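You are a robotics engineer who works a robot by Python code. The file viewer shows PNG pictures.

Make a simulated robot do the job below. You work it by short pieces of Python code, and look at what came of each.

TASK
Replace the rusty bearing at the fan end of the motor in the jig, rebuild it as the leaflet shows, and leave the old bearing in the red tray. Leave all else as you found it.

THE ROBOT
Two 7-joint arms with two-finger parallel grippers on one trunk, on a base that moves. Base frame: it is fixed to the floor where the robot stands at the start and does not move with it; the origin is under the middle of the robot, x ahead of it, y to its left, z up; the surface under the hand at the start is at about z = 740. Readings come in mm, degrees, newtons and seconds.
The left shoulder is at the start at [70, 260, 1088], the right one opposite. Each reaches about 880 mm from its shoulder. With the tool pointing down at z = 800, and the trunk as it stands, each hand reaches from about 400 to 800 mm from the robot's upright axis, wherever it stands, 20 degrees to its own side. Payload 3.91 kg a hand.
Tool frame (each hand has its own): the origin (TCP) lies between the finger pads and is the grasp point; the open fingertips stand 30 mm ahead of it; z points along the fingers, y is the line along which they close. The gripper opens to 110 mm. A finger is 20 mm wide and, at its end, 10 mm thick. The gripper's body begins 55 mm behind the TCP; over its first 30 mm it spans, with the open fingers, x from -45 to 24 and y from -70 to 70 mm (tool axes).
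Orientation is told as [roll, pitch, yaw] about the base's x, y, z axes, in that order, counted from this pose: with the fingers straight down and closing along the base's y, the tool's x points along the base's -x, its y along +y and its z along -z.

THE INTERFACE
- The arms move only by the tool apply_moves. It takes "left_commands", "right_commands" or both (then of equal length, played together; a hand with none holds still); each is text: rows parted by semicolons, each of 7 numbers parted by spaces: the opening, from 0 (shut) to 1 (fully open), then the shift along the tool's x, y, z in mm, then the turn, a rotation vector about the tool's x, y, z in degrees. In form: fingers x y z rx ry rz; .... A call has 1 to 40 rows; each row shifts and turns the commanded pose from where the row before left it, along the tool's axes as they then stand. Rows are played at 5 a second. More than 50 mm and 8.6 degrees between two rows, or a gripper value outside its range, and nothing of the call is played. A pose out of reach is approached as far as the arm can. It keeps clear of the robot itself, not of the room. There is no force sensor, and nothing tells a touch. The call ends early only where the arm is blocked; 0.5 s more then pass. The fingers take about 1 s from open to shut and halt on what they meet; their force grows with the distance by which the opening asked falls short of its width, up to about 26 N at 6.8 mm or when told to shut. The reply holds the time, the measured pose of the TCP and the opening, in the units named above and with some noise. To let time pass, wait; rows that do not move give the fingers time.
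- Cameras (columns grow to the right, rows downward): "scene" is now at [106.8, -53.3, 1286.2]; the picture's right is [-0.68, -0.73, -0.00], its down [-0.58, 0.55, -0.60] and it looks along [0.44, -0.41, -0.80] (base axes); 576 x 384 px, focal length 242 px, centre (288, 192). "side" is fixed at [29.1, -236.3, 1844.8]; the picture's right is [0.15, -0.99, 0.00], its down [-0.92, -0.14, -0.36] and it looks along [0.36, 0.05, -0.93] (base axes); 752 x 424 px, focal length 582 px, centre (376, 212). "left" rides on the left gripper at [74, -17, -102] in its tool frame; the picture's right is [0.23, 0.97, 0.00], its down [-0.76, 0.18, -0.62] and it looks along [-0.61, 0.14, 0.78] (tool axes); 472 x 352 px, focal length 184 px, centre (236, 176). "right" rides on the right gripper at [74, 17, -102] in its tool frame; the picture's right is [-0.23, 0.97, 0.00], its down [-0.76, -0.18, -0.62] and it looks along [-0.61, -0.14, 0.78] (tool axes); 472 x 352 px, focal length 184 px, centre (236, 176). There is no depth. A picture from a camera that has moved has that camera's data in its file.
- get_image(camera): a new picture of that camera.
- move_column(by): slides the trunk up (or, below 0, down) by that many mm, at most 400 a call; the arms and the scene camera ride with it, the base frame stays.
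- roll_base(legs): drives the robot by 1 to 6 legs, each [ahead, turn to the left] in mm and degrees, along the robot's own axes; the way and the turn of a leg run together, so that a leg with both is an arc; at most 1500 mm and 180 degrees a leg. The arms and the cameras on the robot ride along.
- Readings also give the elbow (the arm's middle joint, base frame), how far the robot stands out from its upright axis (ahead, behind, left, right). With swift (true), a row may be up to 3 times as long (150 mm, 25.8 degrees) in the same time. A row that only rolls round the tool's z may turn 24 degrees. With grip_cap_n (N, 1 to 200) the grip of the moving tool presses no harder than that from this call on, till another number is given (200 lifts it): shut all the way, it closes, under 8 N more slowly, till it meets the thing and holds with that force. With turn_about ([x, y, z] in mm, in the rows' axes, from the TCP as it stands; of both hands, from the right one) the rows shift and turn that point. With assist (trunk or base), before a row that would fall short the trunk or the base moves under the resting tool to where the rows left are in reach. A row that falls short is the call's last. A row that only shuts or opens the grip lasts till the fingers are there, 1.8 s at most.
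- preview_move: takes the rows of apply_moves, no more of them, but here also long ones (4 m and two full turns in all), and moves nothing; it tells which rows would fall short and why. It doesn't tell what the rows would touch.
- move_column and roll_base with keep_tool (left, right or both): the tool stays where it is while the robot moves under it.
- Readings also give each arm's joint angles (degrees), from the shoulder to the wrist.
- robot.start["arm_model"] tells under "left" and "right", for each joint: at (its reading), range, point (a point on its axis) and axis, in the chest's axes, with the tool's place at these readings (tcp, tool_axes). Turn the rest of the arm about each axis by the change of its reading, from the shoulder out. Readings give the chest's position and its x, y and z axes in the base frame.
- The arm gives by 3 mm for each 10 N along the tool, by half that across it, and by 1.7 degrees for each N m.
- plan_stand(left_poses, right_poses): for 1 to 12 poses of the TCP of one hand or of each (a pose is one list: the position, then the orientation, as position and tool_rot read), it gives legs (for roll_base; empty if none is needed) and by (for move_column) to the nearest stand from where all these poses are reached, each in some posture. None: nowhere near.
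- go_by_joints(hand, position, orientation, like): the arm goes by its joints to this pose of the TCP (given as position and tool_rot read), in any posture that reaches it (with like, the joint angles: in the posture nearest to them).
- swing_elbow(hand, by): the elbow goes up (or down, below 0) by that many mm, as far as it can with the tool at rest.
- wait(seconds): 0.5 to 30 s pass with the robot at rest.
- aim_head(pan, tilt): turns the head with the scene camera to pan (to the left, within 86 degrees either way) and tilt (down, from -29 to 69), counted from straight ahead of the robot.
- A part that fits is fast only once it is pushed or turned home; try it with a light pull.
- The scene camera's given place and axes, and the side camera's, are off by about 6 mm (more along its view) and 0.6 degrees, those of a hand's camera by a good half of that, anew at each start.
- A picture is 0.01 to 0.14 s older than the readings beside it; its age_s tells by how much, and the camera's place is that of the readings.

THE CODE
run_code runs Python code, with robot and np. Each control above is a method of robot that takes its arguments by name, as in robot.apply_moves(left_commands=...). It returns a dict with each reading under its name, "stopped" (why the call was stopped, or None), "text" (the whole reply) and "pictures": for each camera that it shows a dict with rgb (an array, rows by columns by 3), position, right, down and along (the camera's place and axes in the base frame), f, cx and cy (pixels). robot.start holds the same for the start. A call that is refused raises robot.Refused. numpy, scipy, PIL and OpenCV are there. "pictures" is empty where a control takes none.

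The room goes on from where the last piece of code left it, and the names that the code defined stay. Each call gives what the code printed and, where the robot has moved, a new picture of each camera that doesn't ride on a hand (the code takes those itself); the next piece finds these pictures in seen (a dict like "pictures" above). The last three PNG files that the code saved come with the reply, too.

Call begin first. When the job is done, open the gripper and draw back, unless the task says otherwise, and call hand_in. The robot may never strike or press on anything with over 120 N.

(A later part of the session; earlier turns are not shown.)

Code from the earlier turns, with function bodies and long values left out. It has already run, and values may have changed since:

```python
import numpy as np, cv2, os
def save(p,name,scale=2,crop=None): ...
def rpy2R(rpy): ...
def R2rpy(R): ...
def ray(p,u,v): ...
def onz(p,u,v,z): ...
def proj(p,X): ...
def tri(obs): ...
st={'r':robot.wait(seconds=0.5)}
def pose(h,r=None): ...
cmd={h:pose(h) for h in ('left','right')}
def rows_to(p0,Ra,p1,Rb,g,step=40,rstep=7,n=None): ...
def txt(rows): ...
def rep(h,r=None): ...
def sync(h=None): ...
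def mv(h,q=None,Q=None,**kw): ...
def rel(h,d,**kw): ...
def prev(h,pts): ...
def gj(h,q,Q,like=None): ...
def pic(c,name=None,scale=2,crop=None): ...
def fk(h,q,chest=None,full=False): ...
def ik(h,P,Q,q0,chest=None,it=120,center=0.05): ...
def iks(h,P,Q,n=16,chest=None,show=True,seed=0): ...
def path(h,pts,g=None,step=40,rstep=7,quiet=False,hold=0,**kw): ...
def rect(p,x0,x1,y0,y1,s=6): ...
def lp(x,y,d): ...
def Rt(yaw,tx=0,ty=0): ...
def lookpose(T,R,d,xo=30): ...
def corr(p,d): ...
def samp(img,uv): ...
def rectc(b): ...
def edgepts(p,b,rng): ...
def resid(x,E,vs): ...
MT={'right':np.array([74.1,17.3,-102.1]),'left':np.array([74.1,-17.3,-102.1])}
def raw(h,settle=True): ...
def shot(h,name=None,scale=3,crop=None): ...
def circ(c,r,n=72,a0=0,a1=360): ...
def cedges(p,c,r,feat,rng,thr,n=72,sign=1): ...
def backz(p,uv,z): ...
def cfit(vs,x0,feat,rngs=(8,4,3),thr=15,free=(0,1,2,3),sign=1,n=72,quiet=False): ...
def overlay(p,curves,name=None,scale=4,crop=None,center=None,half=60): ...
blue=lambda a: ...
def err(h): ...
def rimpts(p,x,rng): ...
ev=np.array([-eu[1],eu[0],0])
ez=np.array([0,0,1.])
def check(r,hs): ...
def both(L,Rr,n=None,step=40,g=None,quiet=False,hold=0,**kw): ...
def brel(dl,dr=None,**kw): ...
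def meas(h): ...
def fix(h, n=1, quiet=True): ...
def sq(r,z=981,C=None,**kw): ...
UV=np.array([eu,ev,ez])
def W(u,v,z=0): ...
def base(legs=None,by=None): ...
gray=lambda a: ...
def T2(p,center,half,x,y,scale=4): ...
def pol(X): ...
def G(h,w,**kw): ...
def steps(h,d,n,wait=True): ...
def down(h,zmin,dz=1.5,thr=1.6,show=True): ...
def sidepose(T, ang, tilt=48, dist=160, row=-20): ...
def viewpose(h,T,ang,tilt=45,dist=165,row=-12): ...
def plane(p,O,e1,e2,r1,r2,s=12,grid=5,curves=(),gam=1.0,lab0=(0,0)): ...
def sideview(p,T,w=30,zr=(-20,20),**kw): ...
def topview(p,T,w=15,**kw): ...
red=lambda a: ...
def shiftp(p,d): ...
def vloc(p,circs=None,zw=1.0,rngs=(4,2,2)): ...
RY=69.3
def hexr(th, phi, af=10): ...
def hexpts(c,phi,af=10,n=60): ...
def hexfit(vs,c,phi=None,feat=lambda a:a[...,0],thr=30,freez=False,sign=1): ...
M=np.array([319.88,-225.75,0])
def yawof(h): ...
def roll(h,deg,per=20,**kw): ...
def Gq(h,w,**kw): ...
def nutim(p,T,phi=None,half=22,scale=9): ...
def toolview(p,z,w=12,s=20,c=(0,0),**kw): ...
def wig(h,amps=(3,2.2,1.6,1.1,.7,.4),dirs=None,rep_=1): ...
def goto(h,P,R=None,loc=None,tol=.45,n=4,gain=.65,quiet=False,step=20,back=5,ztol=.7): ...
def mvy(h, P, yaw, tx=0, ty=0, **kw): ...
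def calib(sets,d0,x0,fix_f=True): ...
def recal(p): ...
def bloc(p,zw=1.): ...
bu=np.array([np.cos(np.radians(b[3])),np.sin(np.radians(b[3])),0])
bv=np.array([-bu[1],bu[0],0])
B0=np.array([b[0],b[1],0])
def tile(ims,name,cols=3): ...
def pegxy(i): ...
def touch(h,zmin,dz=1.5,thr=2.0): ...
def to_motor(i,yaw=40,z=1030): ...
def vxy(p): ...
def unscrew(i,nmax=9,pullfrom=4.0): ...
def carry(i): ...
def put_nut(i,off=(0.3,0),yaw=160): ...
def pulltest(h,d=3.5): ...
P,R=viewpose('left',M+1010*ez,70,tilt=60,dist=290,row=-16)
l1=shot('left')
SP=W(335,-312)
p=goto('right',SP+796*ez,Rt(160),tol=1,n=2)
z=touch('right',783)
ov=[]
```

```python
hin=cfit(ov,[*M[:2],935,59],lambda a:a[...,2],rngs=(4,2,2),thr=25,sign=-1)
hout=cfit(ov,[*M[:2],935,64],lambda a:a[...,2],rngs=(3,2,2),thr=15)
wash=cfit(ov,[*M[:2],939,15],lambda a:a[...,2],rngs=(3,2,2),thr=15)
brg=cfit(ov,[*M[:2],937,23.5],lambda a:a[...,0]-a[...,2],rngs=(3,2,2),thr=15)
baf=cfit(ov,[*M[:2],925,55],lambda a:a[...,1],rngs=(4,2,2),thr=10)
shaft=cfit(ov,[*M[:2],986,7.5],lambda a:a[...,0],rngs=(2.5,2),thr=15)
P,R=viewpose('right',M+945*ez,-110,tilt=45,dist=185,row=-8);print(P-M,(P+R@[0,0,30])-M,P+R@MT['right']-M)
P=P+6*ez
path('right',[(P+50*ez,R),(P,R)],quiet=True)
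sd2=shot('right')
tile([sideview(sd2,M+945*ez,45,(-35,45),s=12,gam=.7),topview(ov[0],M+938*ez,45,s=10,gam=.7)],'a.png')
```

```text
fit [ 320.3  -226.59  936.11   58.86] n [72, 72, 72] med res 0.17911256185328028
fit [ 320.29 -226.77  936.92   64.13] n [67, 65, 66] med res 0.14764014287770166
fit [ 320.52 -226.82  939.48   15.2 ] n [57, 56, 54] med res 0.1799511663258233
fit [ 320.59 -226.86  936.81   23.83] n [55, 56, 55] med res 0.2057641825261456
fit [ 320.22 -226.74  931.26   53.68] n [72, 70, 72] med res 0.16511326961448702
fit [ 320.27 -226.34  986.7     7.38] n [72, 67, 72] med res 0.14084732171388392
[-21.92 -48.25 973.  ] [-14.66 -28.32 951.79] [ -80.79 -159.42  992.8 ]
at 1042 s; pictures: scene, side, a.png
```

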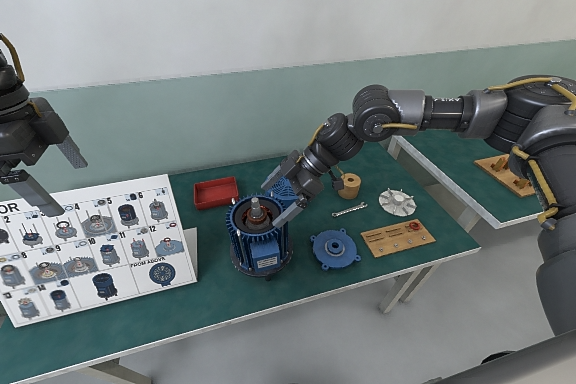

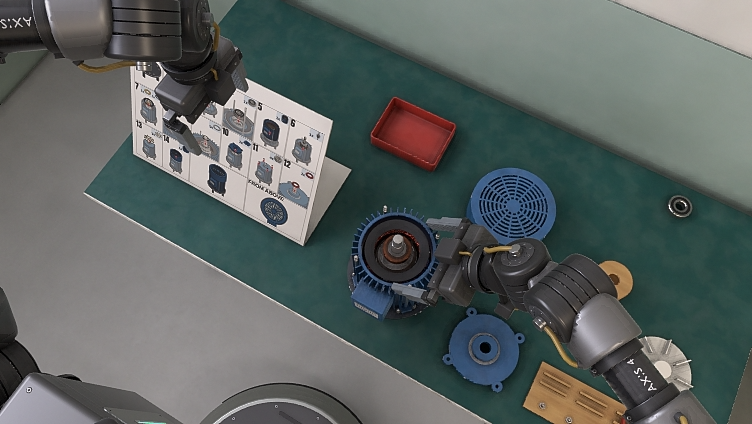

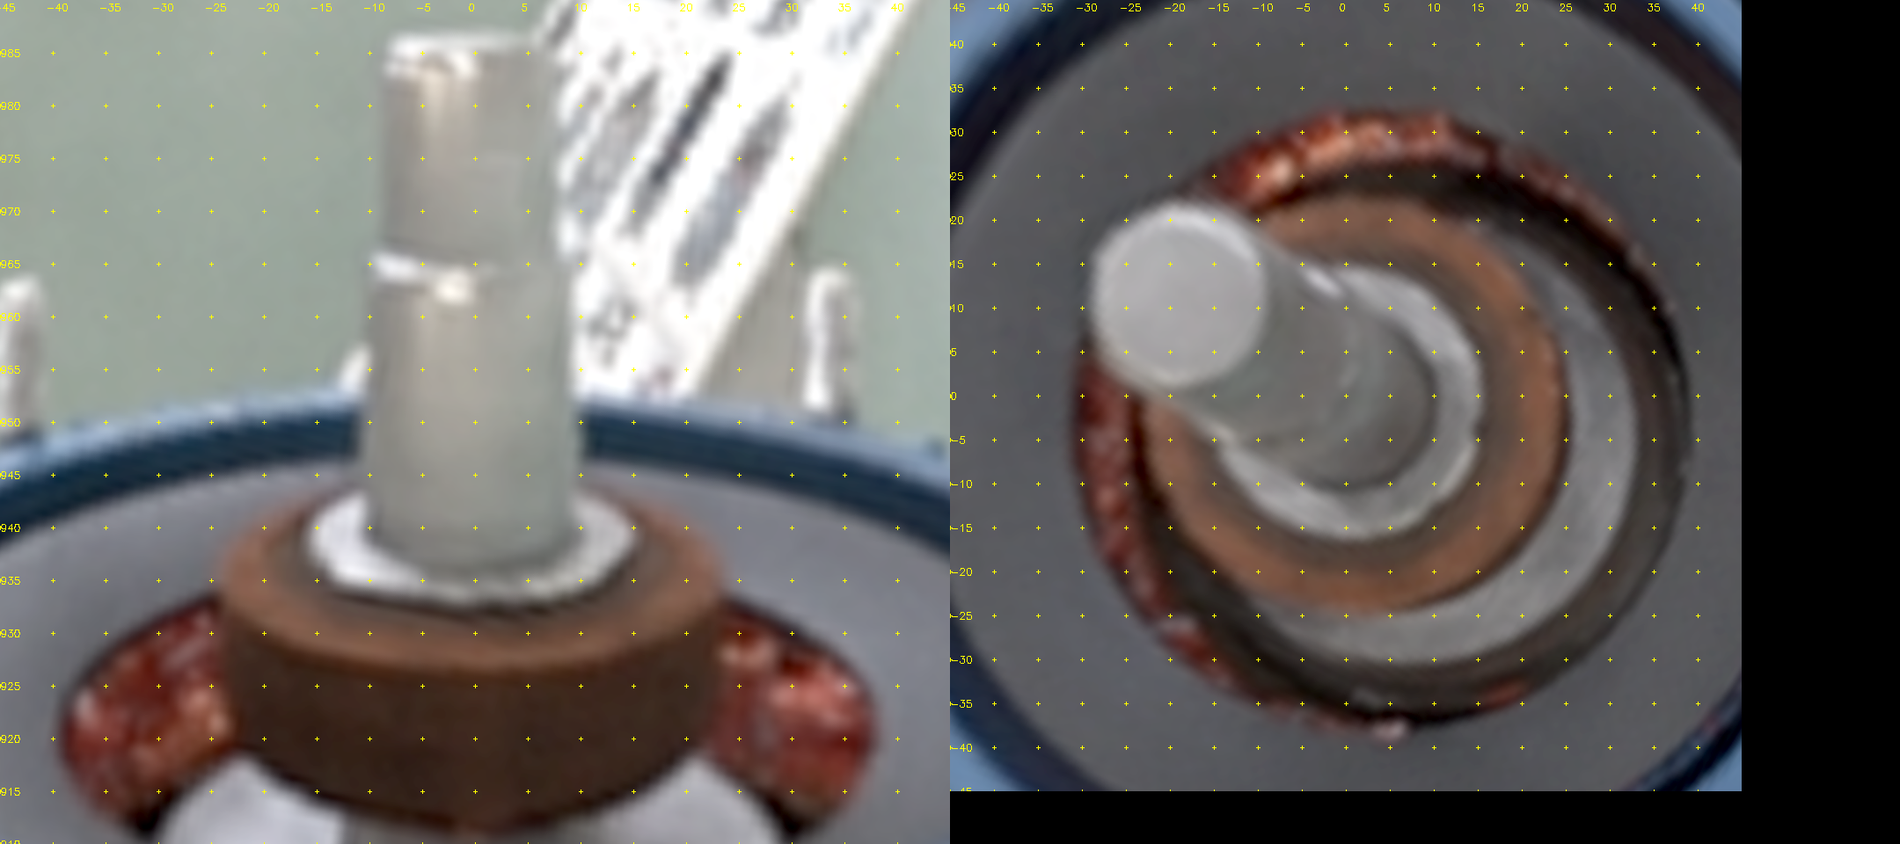

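```python
M_old=M.copy();M=np.array([320.35,-226.7,0])
HC=[(hin,lambda a:a[...,2],25,-1),(hout,lambda a:a[...,2],15)]
def hloc(p): return vloc(p,HC,zw=3.,rngs=(3,2,2))
path('right',[(cmd['right'][0]+[-8,-20,60],None),(M+1050*ez,Rt(70)),(M+1030*ez,Rt(160))],quiet=True)
mv('right',None,None,g=38/110,quiet=True)
p=goto('right',M+972*ez,Rt(160),loc=hloc)
z=touch('right',962,dz=1.2,thr=1.8)
mv('right',[*cmd['right'][0][:2],z-1.0],quiet=True)
p0=shot('right');print(p0['P']+hloc(p0)[0])
G('right',0,grip_cap_n=200)
wash_grip=shot('right');print(wash_grip['P']+hloc(wash_grip)[0])
tile([overlay(q,[circ(wash[:3],15.2)],center=M+945*ez,half=45,scale=8) for q in (p0,wash_grip)],'a.png')
```

```text
right at [ 320.35 -226.7   972.  ] err [ 0.58 -0.81  0.09] [-0.11  0.08 -0.22] it 4
[(970.8, 969.0), (969.6, 968.0), (968.4, 968.8), (967.2, 966.6), (966.0, 966.3), (964.8, 966.3), (963.6, 966.3)] [ 0.15 -0.7   2.7  -0.09  0.03 -0.2 ]
[ 320.56 -227.4   966.57]
right grip 0 -> 28.8 err [-0.65  0.2   1.3   0.09 -0.03 -0.2 ]
[ 320.76 -226.75  966.55]
at 1063 s; pictures: scene, side, a.png
```

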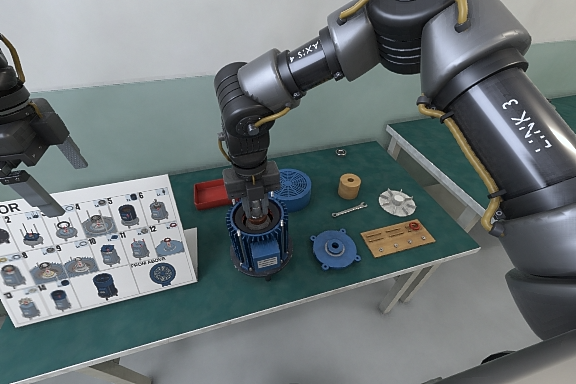

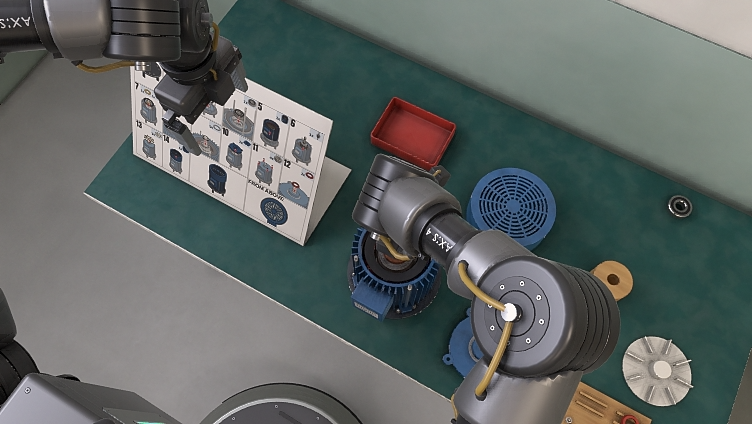

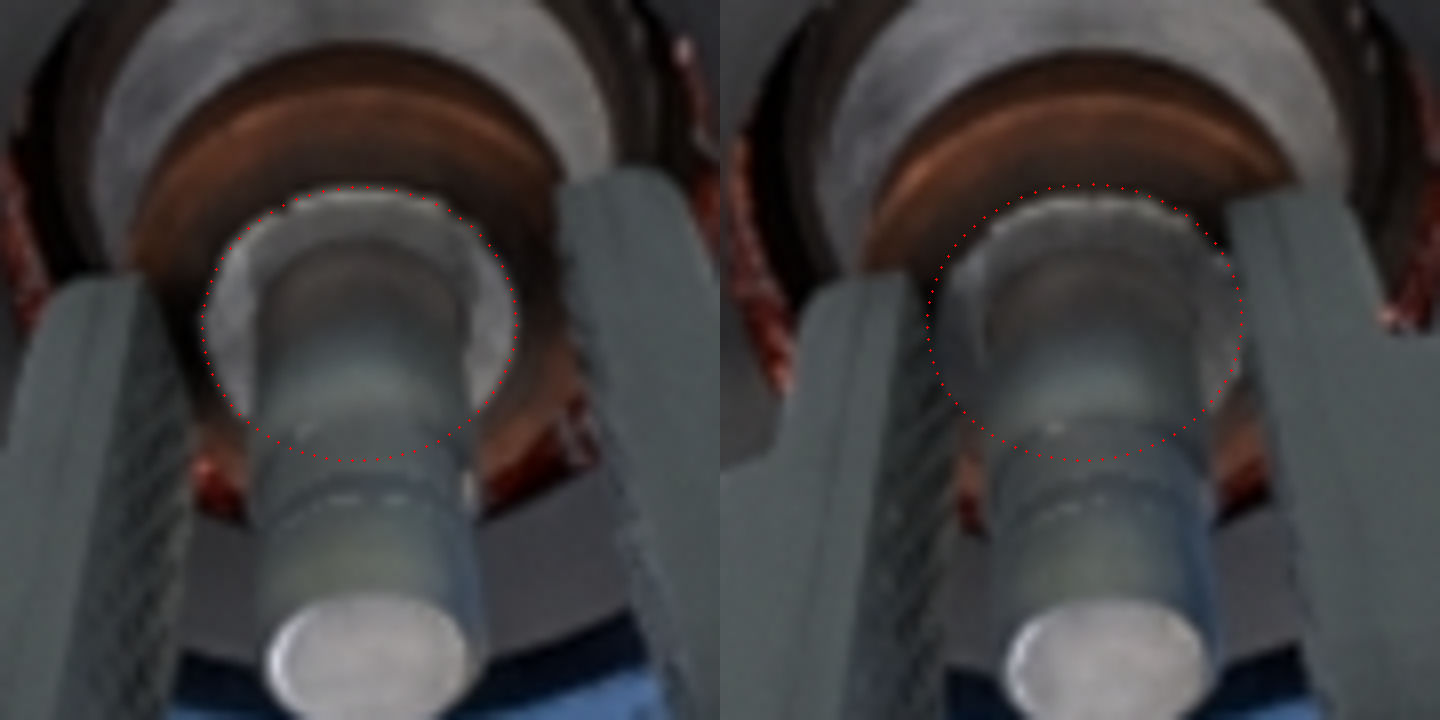

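```python
ims=[]
for dz in (8,10,12,25):
    rel('right',[0,0,dz],step=2,quiet=True);p=shot('right');print(p['P']+hloc(p)[0]-M,st['r']['right_width'])
    ims.append(toolview(p,28,w=22,s=10,grid=5))
    if st['r']['right_width']<27: break
tile(ims,'a.png',4)
```

```text
[ -0.6   -1.69 972.97] 23.4
at 1065 s; pictures: scene, side, a.png
```

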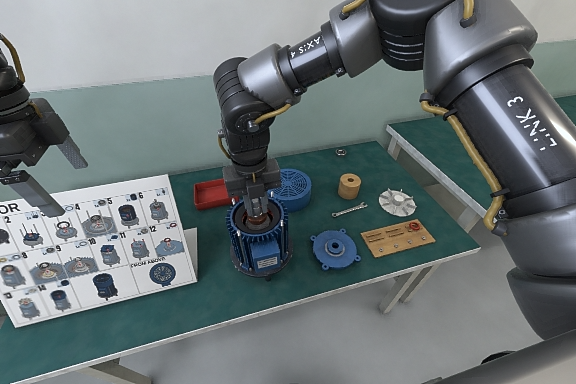

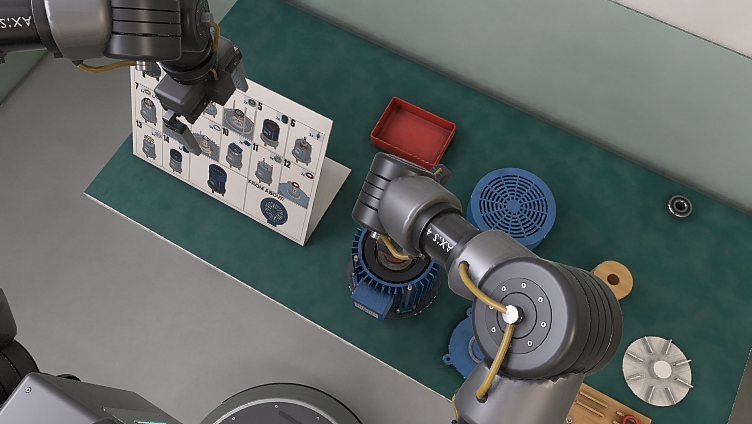

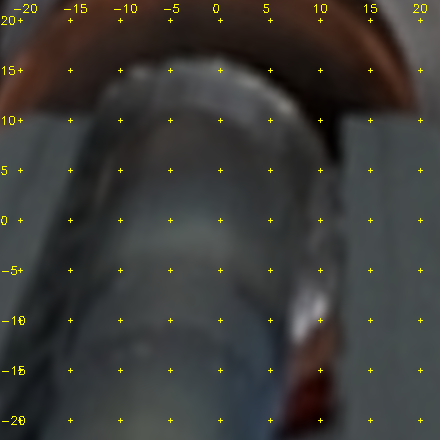

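```python
p_slip=shot('right')
G('right',40);p=shot('right')
rel('right',[0,0,25],quiet=True);p2=shot('right');p2=shiftp(p2,hloc(p2)[0])
print(cfit([p2],wash,lambda a:a[...,2],rngs=(3,2,2),thr=15,free=(0,1,3)))
tile([overlay(q,[],center=M+945*ez,half=40,scale=8) for q in (p_slip,p,p2)],'a.png')
```

```text
right grip 40 -> 40.4 err [-0.35 -1.6  -0.2   0.25 -0.2  -0.2 ]
fit [ 320.06 -226.57  939.48   15.14] n [54] med res 0.1340702295505274
[ 320.06 -226.57  939.48   15.14]
at 1071 s; pictures: scene, side, a.png
```

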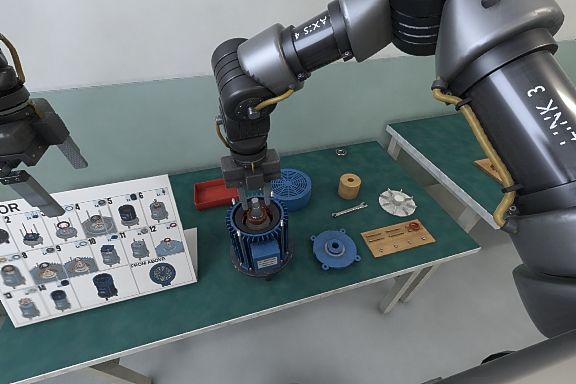

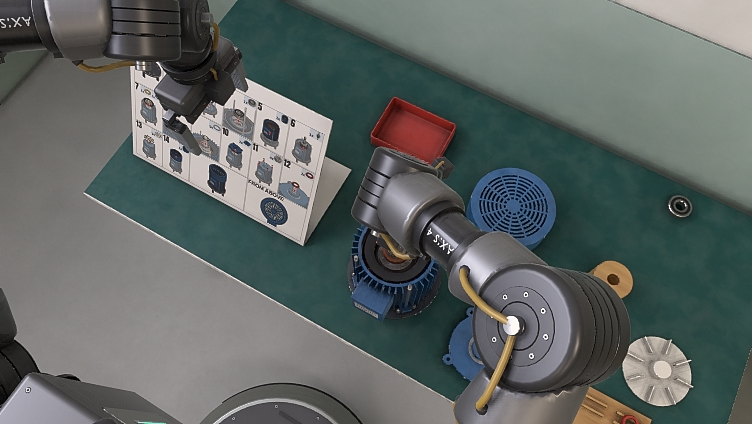

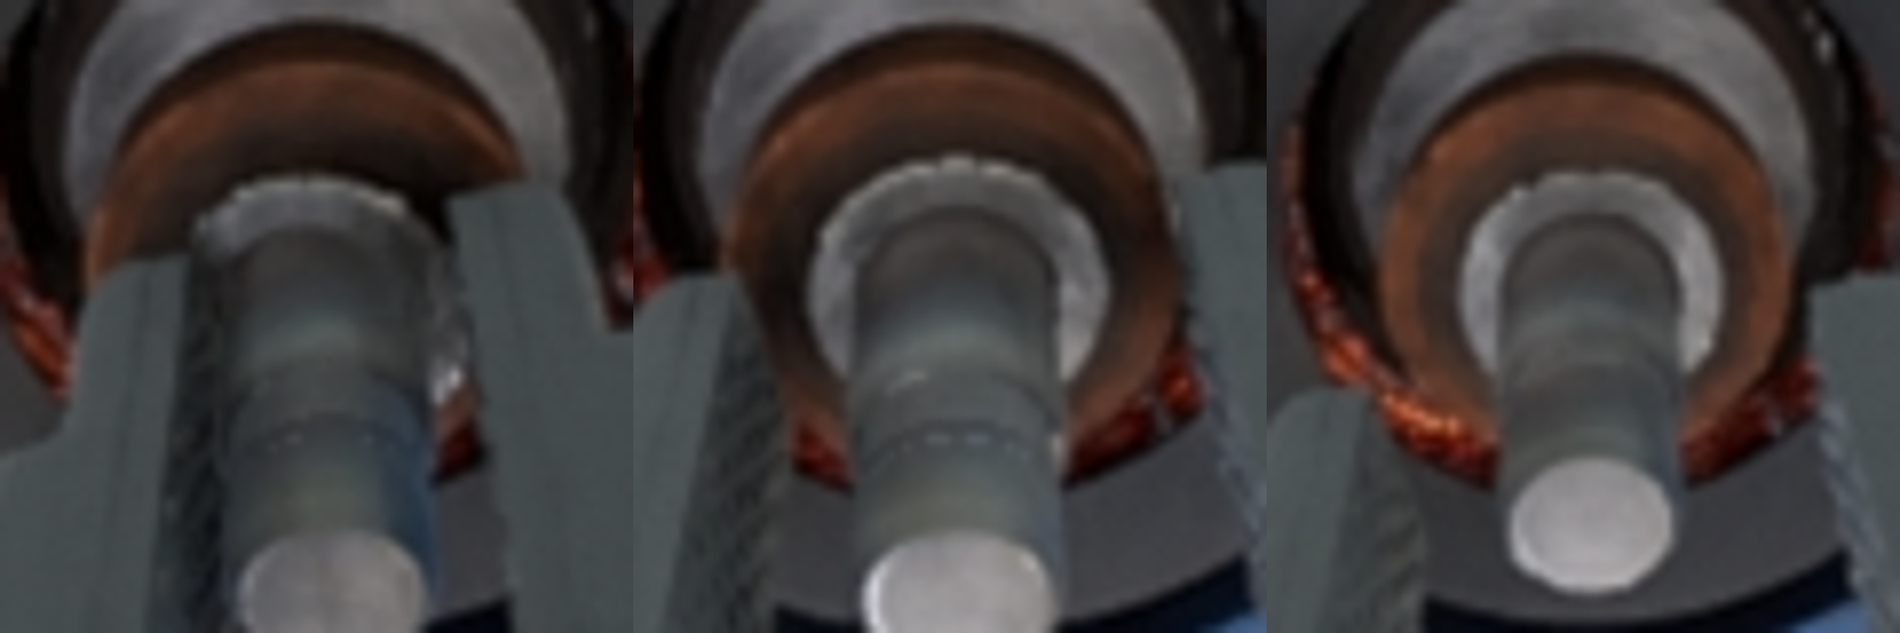

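```python
mv('right',None,None,g=35/110,quiet=True)
p=goto('right',M+970*ez,Rt(160),loc=hloc,tol=.35,n=6)
mv('right',M+965.2*ez,quiet=True,step=2)
p0=shot('right');print(p0['P']+hloc(p0)[0]-M)
G('right',0,grip_cap_n=9)
ims=[];p=shot('right');print(p['P']+hloc(p)[0]-M,p['w']);ims.append(toolview(p,28,w=22,s=10,grid=5))
for dz in (2,2,2,2,3,3):
    rel('right',[0,0,dz],step=1,quiet=True);p=shot('right');print(cmd['right'][0][2],p['P']+hloc(p)[0]-M,st['r']['right_width'])
    ims.append(toolview(p,28,w=22,s=10,grid=5))
    if st['r']['right_width']<27: break
tile(ims,'a.png',4)
```

```text
right at [ 320.35 -226.7   970.  ] err [-0.21  0.    0.18] [ 0.15 -0.07 -0.14] it 4
[ -0.27  -0.42 966.6 ]
right grip 0 -> 29.5 err [ 0.25  0.5   1.5   0.06 -0.13 -0.2 ]
[ -0.28  -0.2  966.57] 29.5
967.2 [ -0.42  -0.66 967.56] 29.5
969.2 [ -0.15  -0.59 969.97] 20.1
at 1086 s; pictures: scene, side, a.png
```

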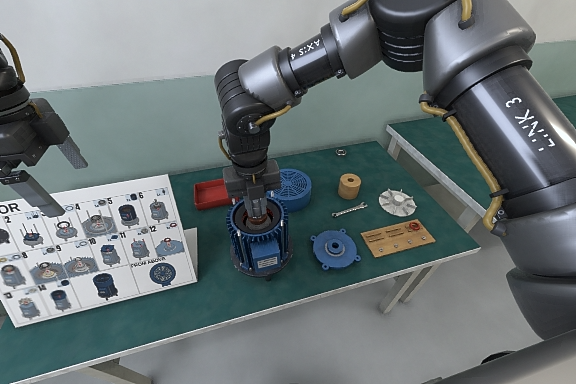

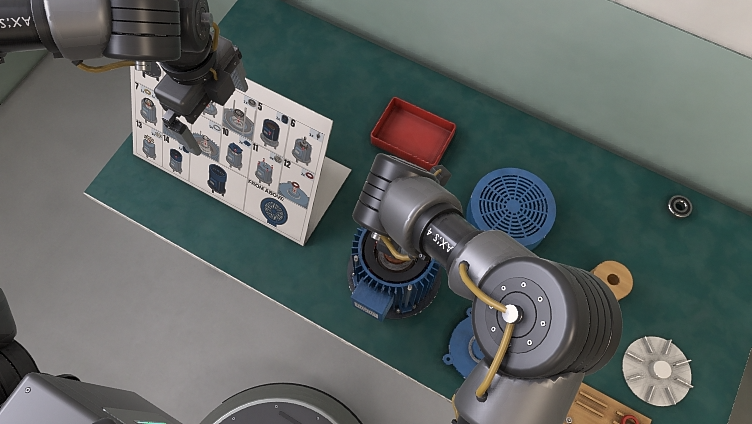

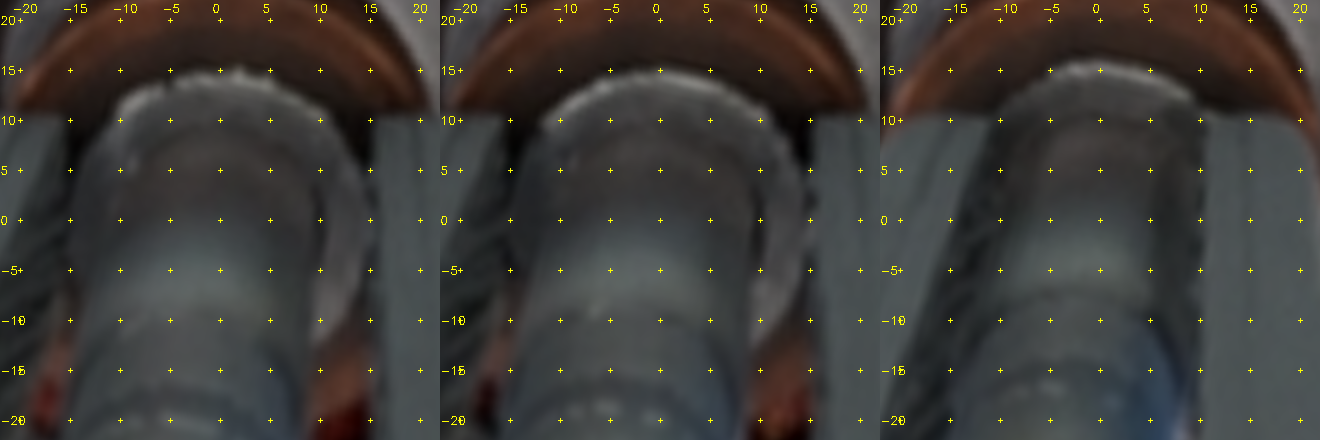

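```python
G('right',35,grip_cap_n=200)
p=goto('right',M+970*ez,Rt(160),loc=hloc,tol=.35,n=6)
mv('right',M+964.7*ez,quiet=True,step=2)
G('right',0)
ims=[];p=shot('right');print(p['P']+hloc(p)[0]-M,p['w']);ims.append(toolview(p,28,w=22,s=10,grid=5))
for dz in (2,1,1,1,1,1,1):
    rel('right',[0,0,dz],step=.5,quiet=True);p=shot('right');print(cmd['right'][0][2],p['P']+hloc(p)[0]-M,st['r']['right_width'])
    ims.append(toolview(p,28,w=22,s=10,grid=5))
    if st['r']['right_width']<27: break
tile(ims,'a.png',4)
```

```text
right grip 35 -> 34.7 err [-1.05  0.3   0.1   0.15 -0.16 -0.2 ]
right at [ 320.35 -226.7   970.  ] err [ 0.03  0.18 -0.63] [ 0.09 -0.05 -0.26] it 2
right grip 0 -> 28.6 err [ 0.45  0.9   2.4  -0.13 -0.06 -0.3 ]
[  0.14  -0.12 966.57] 28.6
966.7 [ -0.37   0.17 966.62] 28.6
967.7 [ -0.16   0.17 967.45] 28.6
968.7 [ -0.38  -0.46 968.39] 28.6
969.7 [  0.04  -0.41 969.98] 28.6
970.7 [  0.26  -0.36 970.8 ] 28.6
971.7 [ -0.24   0.24 971.63] 28.6
972.7 [ -0.04   0.22 972.25] 28.6
at 1102 s; pictures: scene, side, a.png
```

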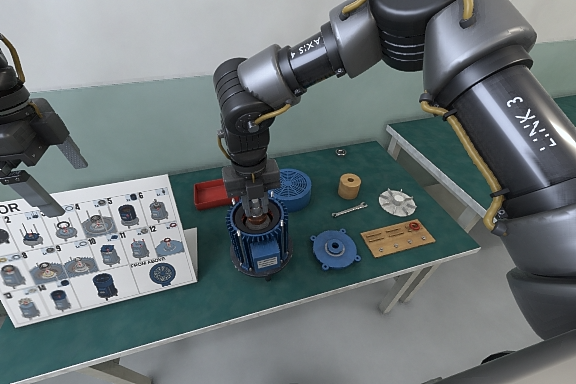

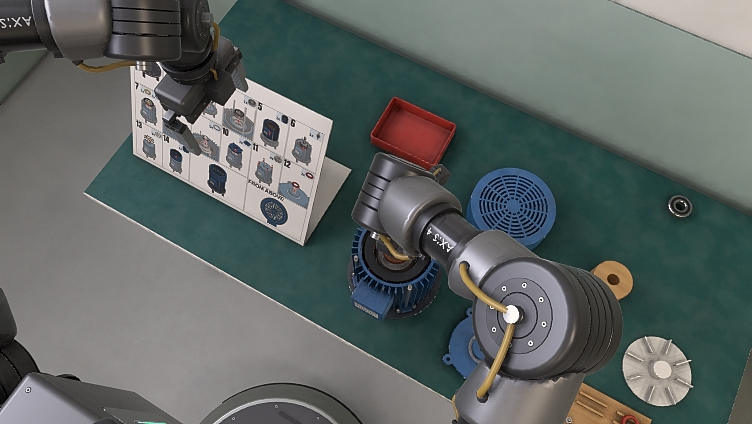

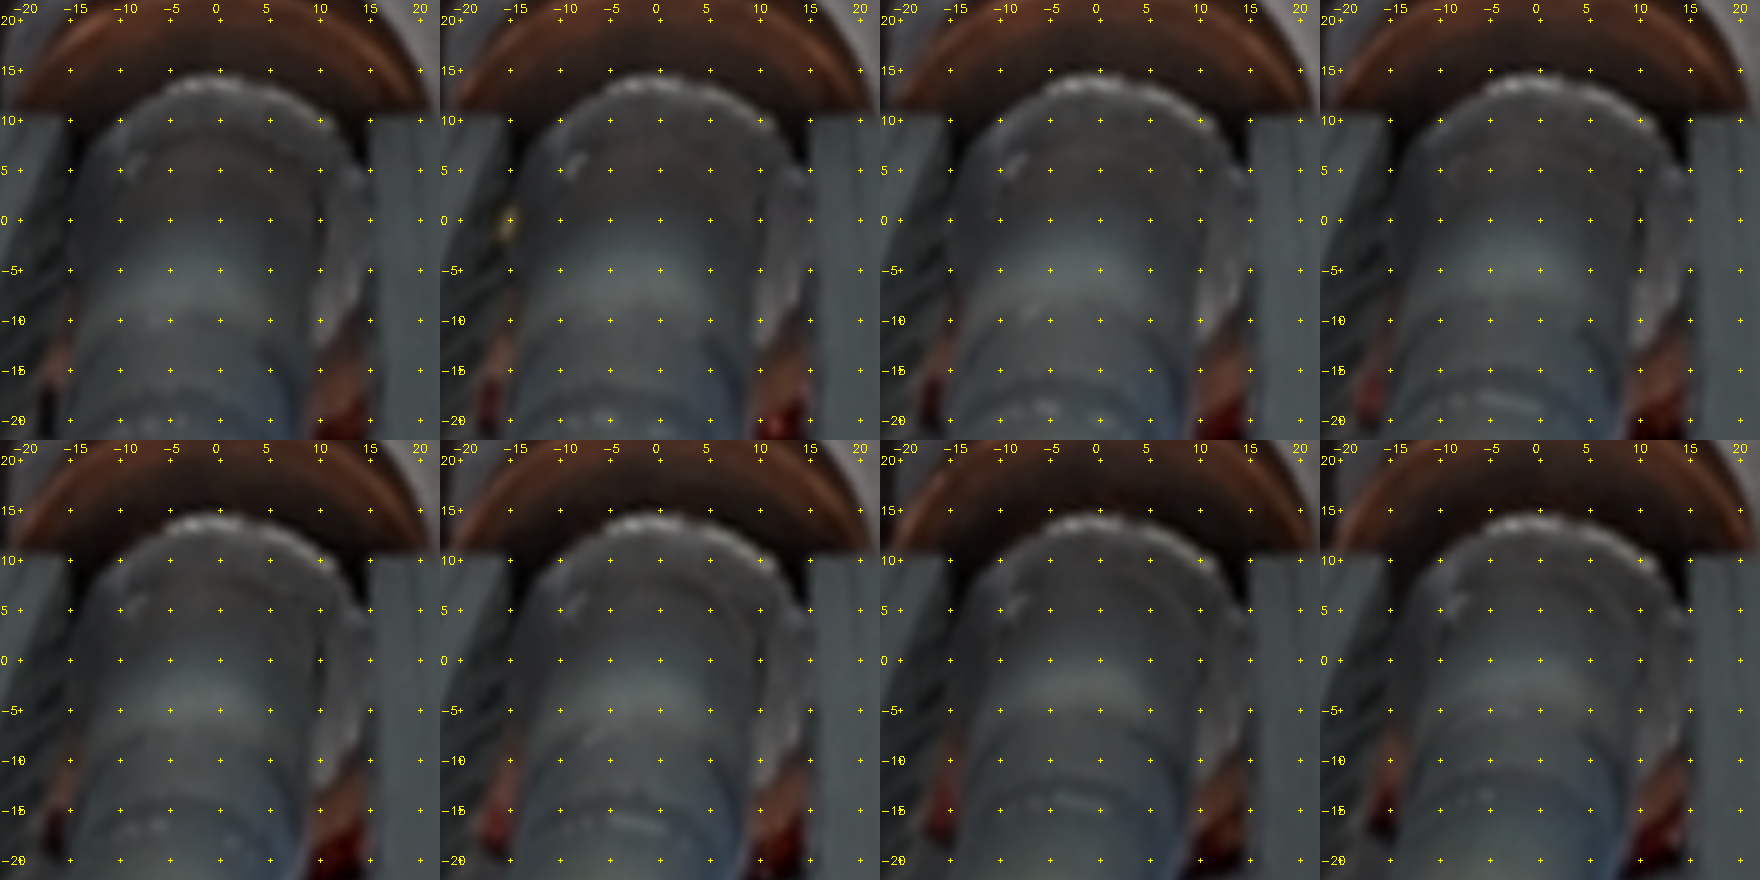

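```python
ims=[]
for dz in [2]*6+[3]*4+[5]*6:
    rel('right',[0,0,dz],step=1,quiet=True);p=shot('right');e=p['P']+hloc(p)[0]-M;print(round(cmd['right'][0][2],1),e,st['r']['right_width'])
    ims.append(toolview(p,28,w=22,s=7,grid=5))
    if st['r']['right_width']<27: break
tile(ims[::2]+ims[-1:],'a.png',5)
```

```text
974.7 [  0.21   0.26 974.58] 28.6
976.7 [  0.44   0.22 976.67] 28.6
978.7 [  0.1    0.54 978.17] 28.6
980.7 [ -0.24  -0.24 980.15] 28.6
982.7 [ -0.49   0.29 982.68] 28.6
984.7 [ -0.18  -0.12 984.65] 28.6
987.7 [  0.09  -0.06 986.74] 28.6
990.7 [ -0.04   0.4  990.12] 28.6
993.7 [  0.    -0.58 993.83] 28.6
996.7 [  0.39  -0.46 996.56] 28.6
1001.7 [   0.49    0.27 1001.16] 28.6
1006.7 [   0.07    0.53 1005.82] 28.6
1011.7 [  -0.32    0.47 1011.29] 28.6
1016.7 [  -0.18   -0.3  1016.26] 28.6
1021.7 [  -0.06    0.07 1021.83] 28.6
1026.7 [   0.07    0.21 1026.15] 28.6
at 1125 s; pictures: scene, side, a.png
```

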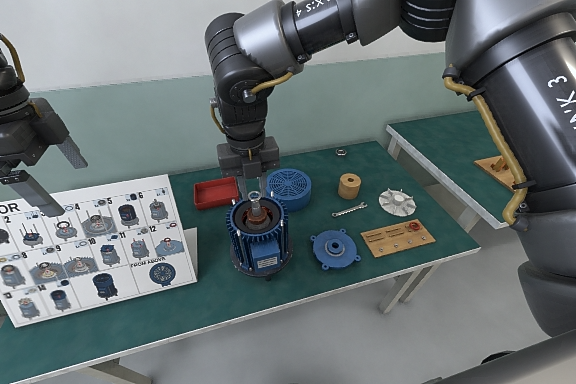

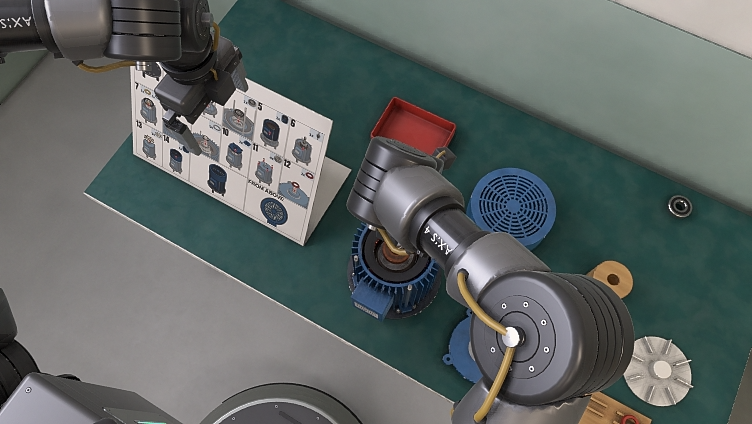

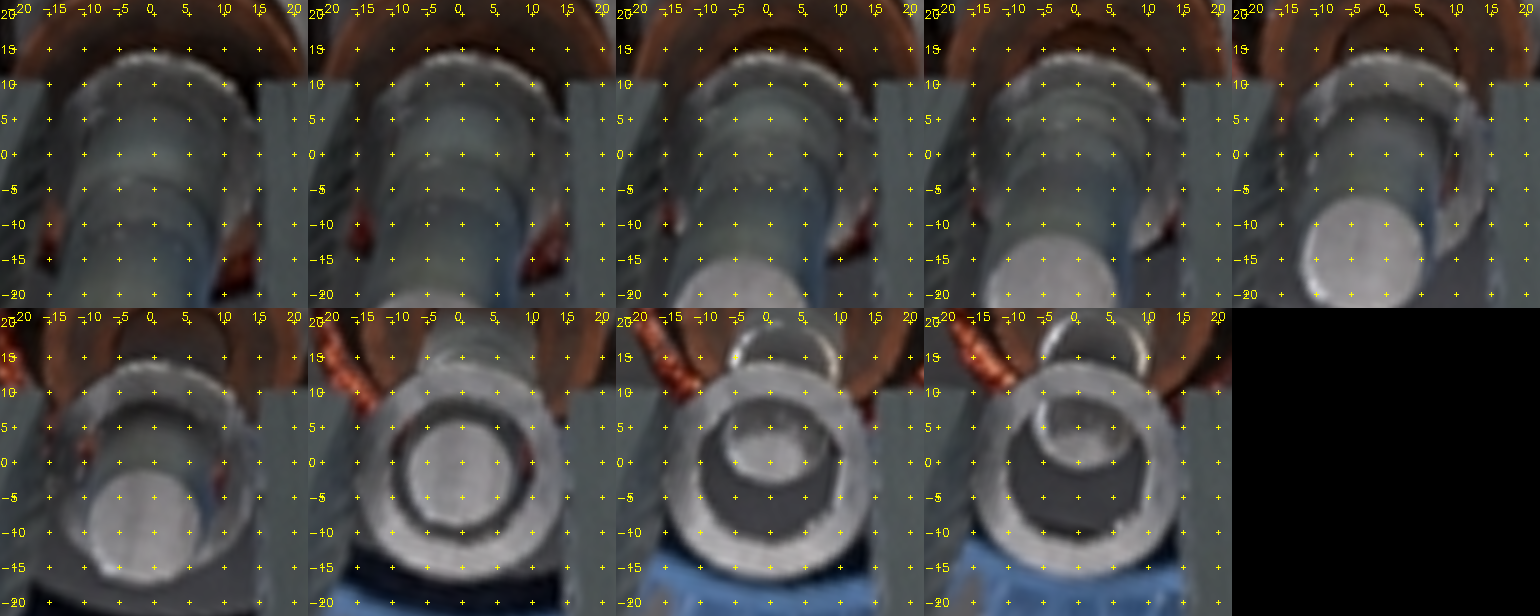

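```python
wash_held=p
RAIL=[B0+17.3*bu+k*71.3*bv for k in (-1,0,1)]
path('right',[(M+1032*ez,None),(W(360,-240,1032),None),(W(345,-420,900),None),(RAIL[1]+830*ez,Rt(RY))],quiet=True,step=12,rstep=4)
print(st['r']['right_width'])
p=goto('right',RAIL[1]+790*ez,Rt(RY),loc=bloc,tol=.7,n=2)
mv('right',RAIL[1]+786.5*ez,quiet=True,step=2)
z=touch('right',781,dz=1,thr=1.3)
p=shot('right');print(p['w']);tile([toolview(p,27,w=25,s=12,grid=5)],'a.png')
```

```text
28.6
right at [ 141.47 -608.01  790.  ] err [-0.13 -0.93 -0.1 ] [0.34 0.19 0.12] it 2
[(785.5, 785.8), (784.5, 784.0), (783.5, 783.3), (782.5, 782.3), (781.5, 782.0), (781.0, 782.0)] [0.23 1.01 1.   0.29 0.21 0.1 ]
28.6
at 1149 s; pictures: scene, side, a.png
```

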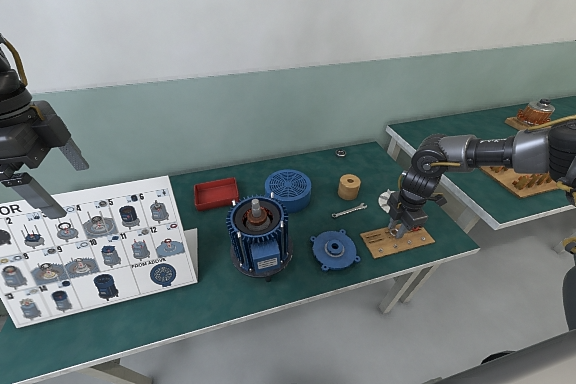

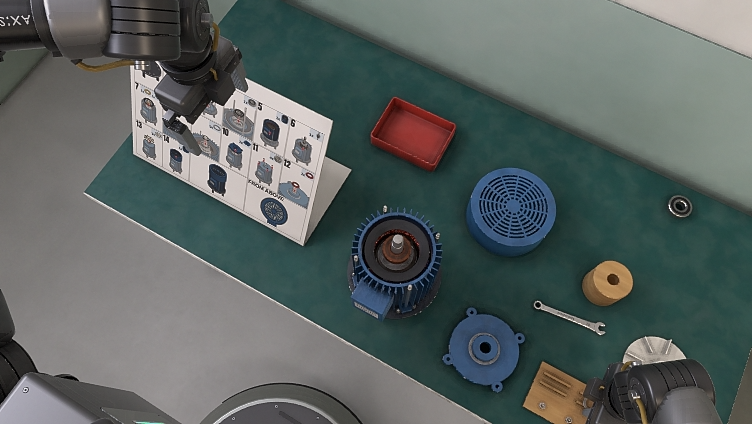

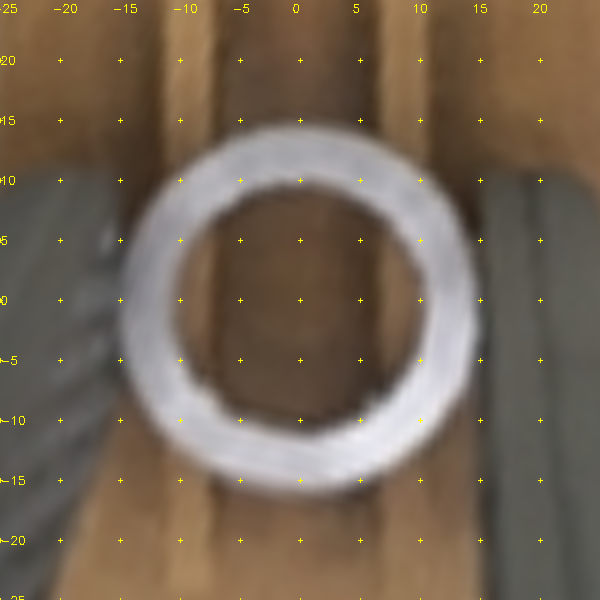

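```python
mv('right',[*cmd['right'][0][:2],782],quiet=True);G('right',40);rel('right',[0,0,30],step=8,quiet=True);wash_tab_view=shot('right')
path('right',[(RAIL[1]+900*ez,None),(W(350,-300,1040),Rt(110)),(M+1030*ez,Rt(160))],quiet=True,g=54/110)
brg_ref=[]
p=goto('right',M+1000*ez,Rt(160),loc=hloc,tol=1,n=1);brg_ref.append(p)
brg=cfit([p],brg,lambda a:a[...,0]-a[...,2],rngs=(3,2),thr=15,free=(0,1,3))
p=goto('right',M+972*ez,Rt(160),loc=hloc,tol=.5)
mv('right',M+957.5*ez,step=4)
G('right',0)
p=shot('right');brg_grip=p;print(p['P']+hloc(p)[0]-M)
def shaftview(p): 
    p=shiftp(p,hloc(p)[0]);return overlay(p,[circ([*M[:2],986.7],7.4),circ([*M[:2],936.8],23.6)],center=M+960*ez,half=65,scale=4)
ims=[shaftview(p)]
for dz in (2,2,2,2,2):
    rel('right',[0,0,dz],step=1,quiet=True);p=shot('right');e=p['P']+hloc(p)[0]-M;print(round(cmd['right'][0][2],1),e,st['r']['right_width']);ims.append(shaftview(p))
tile(ims,'a.png',3)
```

```text
right grip 40 -> 40.0 err [ 0.23  0.91 -0.2   0.29  0.21  0.1 ]
right at [ 320.35 -226.7  1000.  ] err [0.23 0.25 0.09] [ 0.15  0.24 -0.08] it 1
fit [ 320.43 -226.31  936.81   23.84] n [46] med res 0.16800589281601752
right at [ 320.35 -226.7   972.  ] err [-0.09  0.31 -0.59] [-0.12 -0.12 -0.1 ] it 0
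right pos [ 320.9 -226.3  957.9] rot [  0.    0.1 159.9] w 53.9 j [ 114.    2. -117.   93.  -63.   22.   -0.] el [ 155. -386. 1305.] stop None
   err [0.55 0.4  0.4 ] [-0.03 -0.09 -0.1 ]
right grip 0 -> 46.5 err [ 0.55  0.1   0.2   0.06 -0.13 -0.1 ]
[  0.25  -0.82 957.28]
959.5 [  0.07  -0.26 958.91] 46.5
961.5 [  0.33  -0.68 961.15] 46.5
963.5 [  0.54  -0.6  962.55] 46.5
965.5 [  0.6   -0.73 964.64] 46.5
967.5 [  0.21  -0.24 966.6 ] 46.5
at 1169 s; pictures: scene, side, a.png
```

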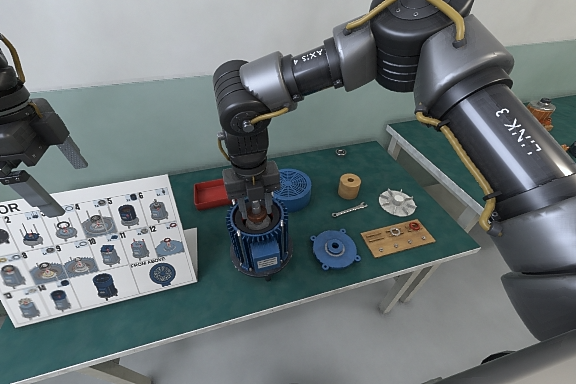

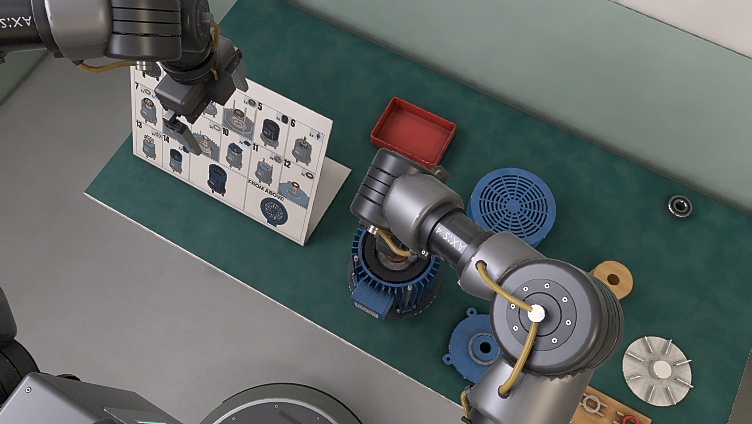

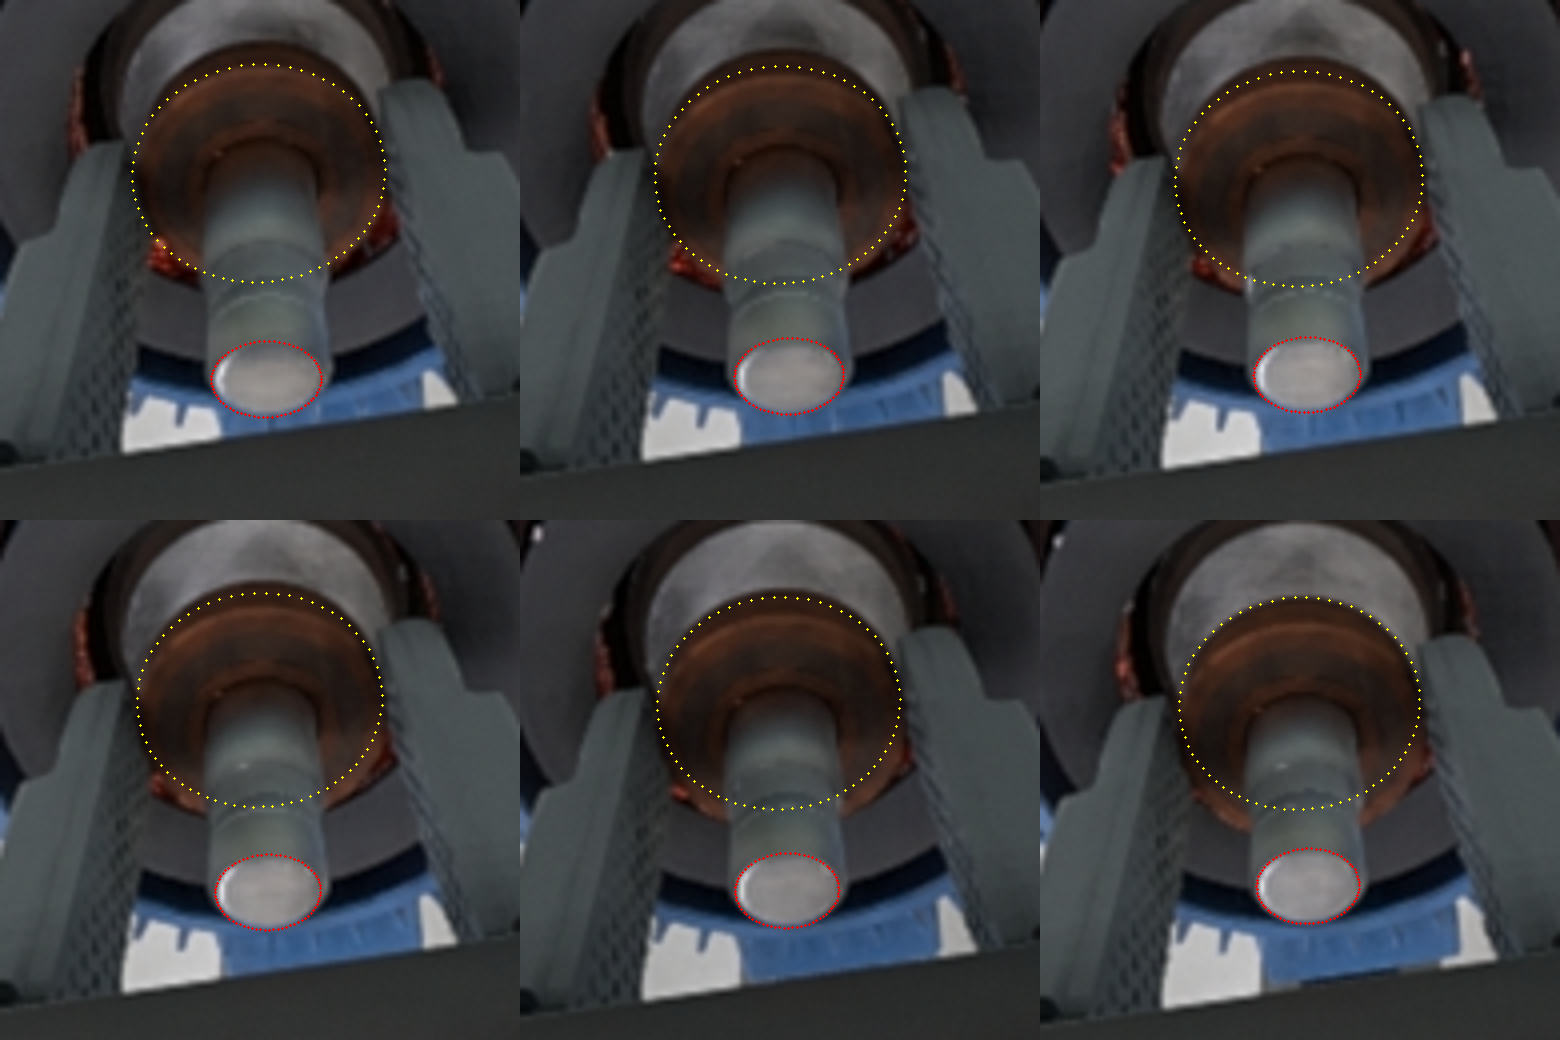

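```python
for dz in (10,10,15,15,15):
    rel('right',[0,0,dz],step=2.5,quiet=True);p=shot('right');e=p['P']+hloc(p)[0]-M;print(round(cmd['right'][0][2],1),e,st['r']['right_width'])
rel('right',[0,0,25],quiet=True)
old_held=shot('right')
P,R=viewpose('left',M+975*ez,70,tilt=48,dist=270,row=-14);print(UV@P,UV@(P+R@MT['left']))
path('left',[(P+70*ez+40*ev,R),(P,R)],quiet=True)
l1=shot('left')
tile([sideview(l1,M+975*ez,70,(-75,75),s=6,grid=10,gam=.7),overlay(old_held,[],center=M+990*ez,half=90,scale=5)],'a.png')
```

```text
977.5 [  0.01  -0.25 977.2 ] 46.5
987.5 [  0.05  -0.53 987.42] 46.5
1002.5 [  -0.25    0.12 1001.05] 46.5
1017.5 [   0.91    0.39 1016.81] 46.5
1032.5 [   0.21   -0.24 1032.  ] 46.5
[ 370.34   26.74 1044.75] [ 353.04  152.19 1058.  ]
at 1183 s; pictures: scene, side, a.png
```

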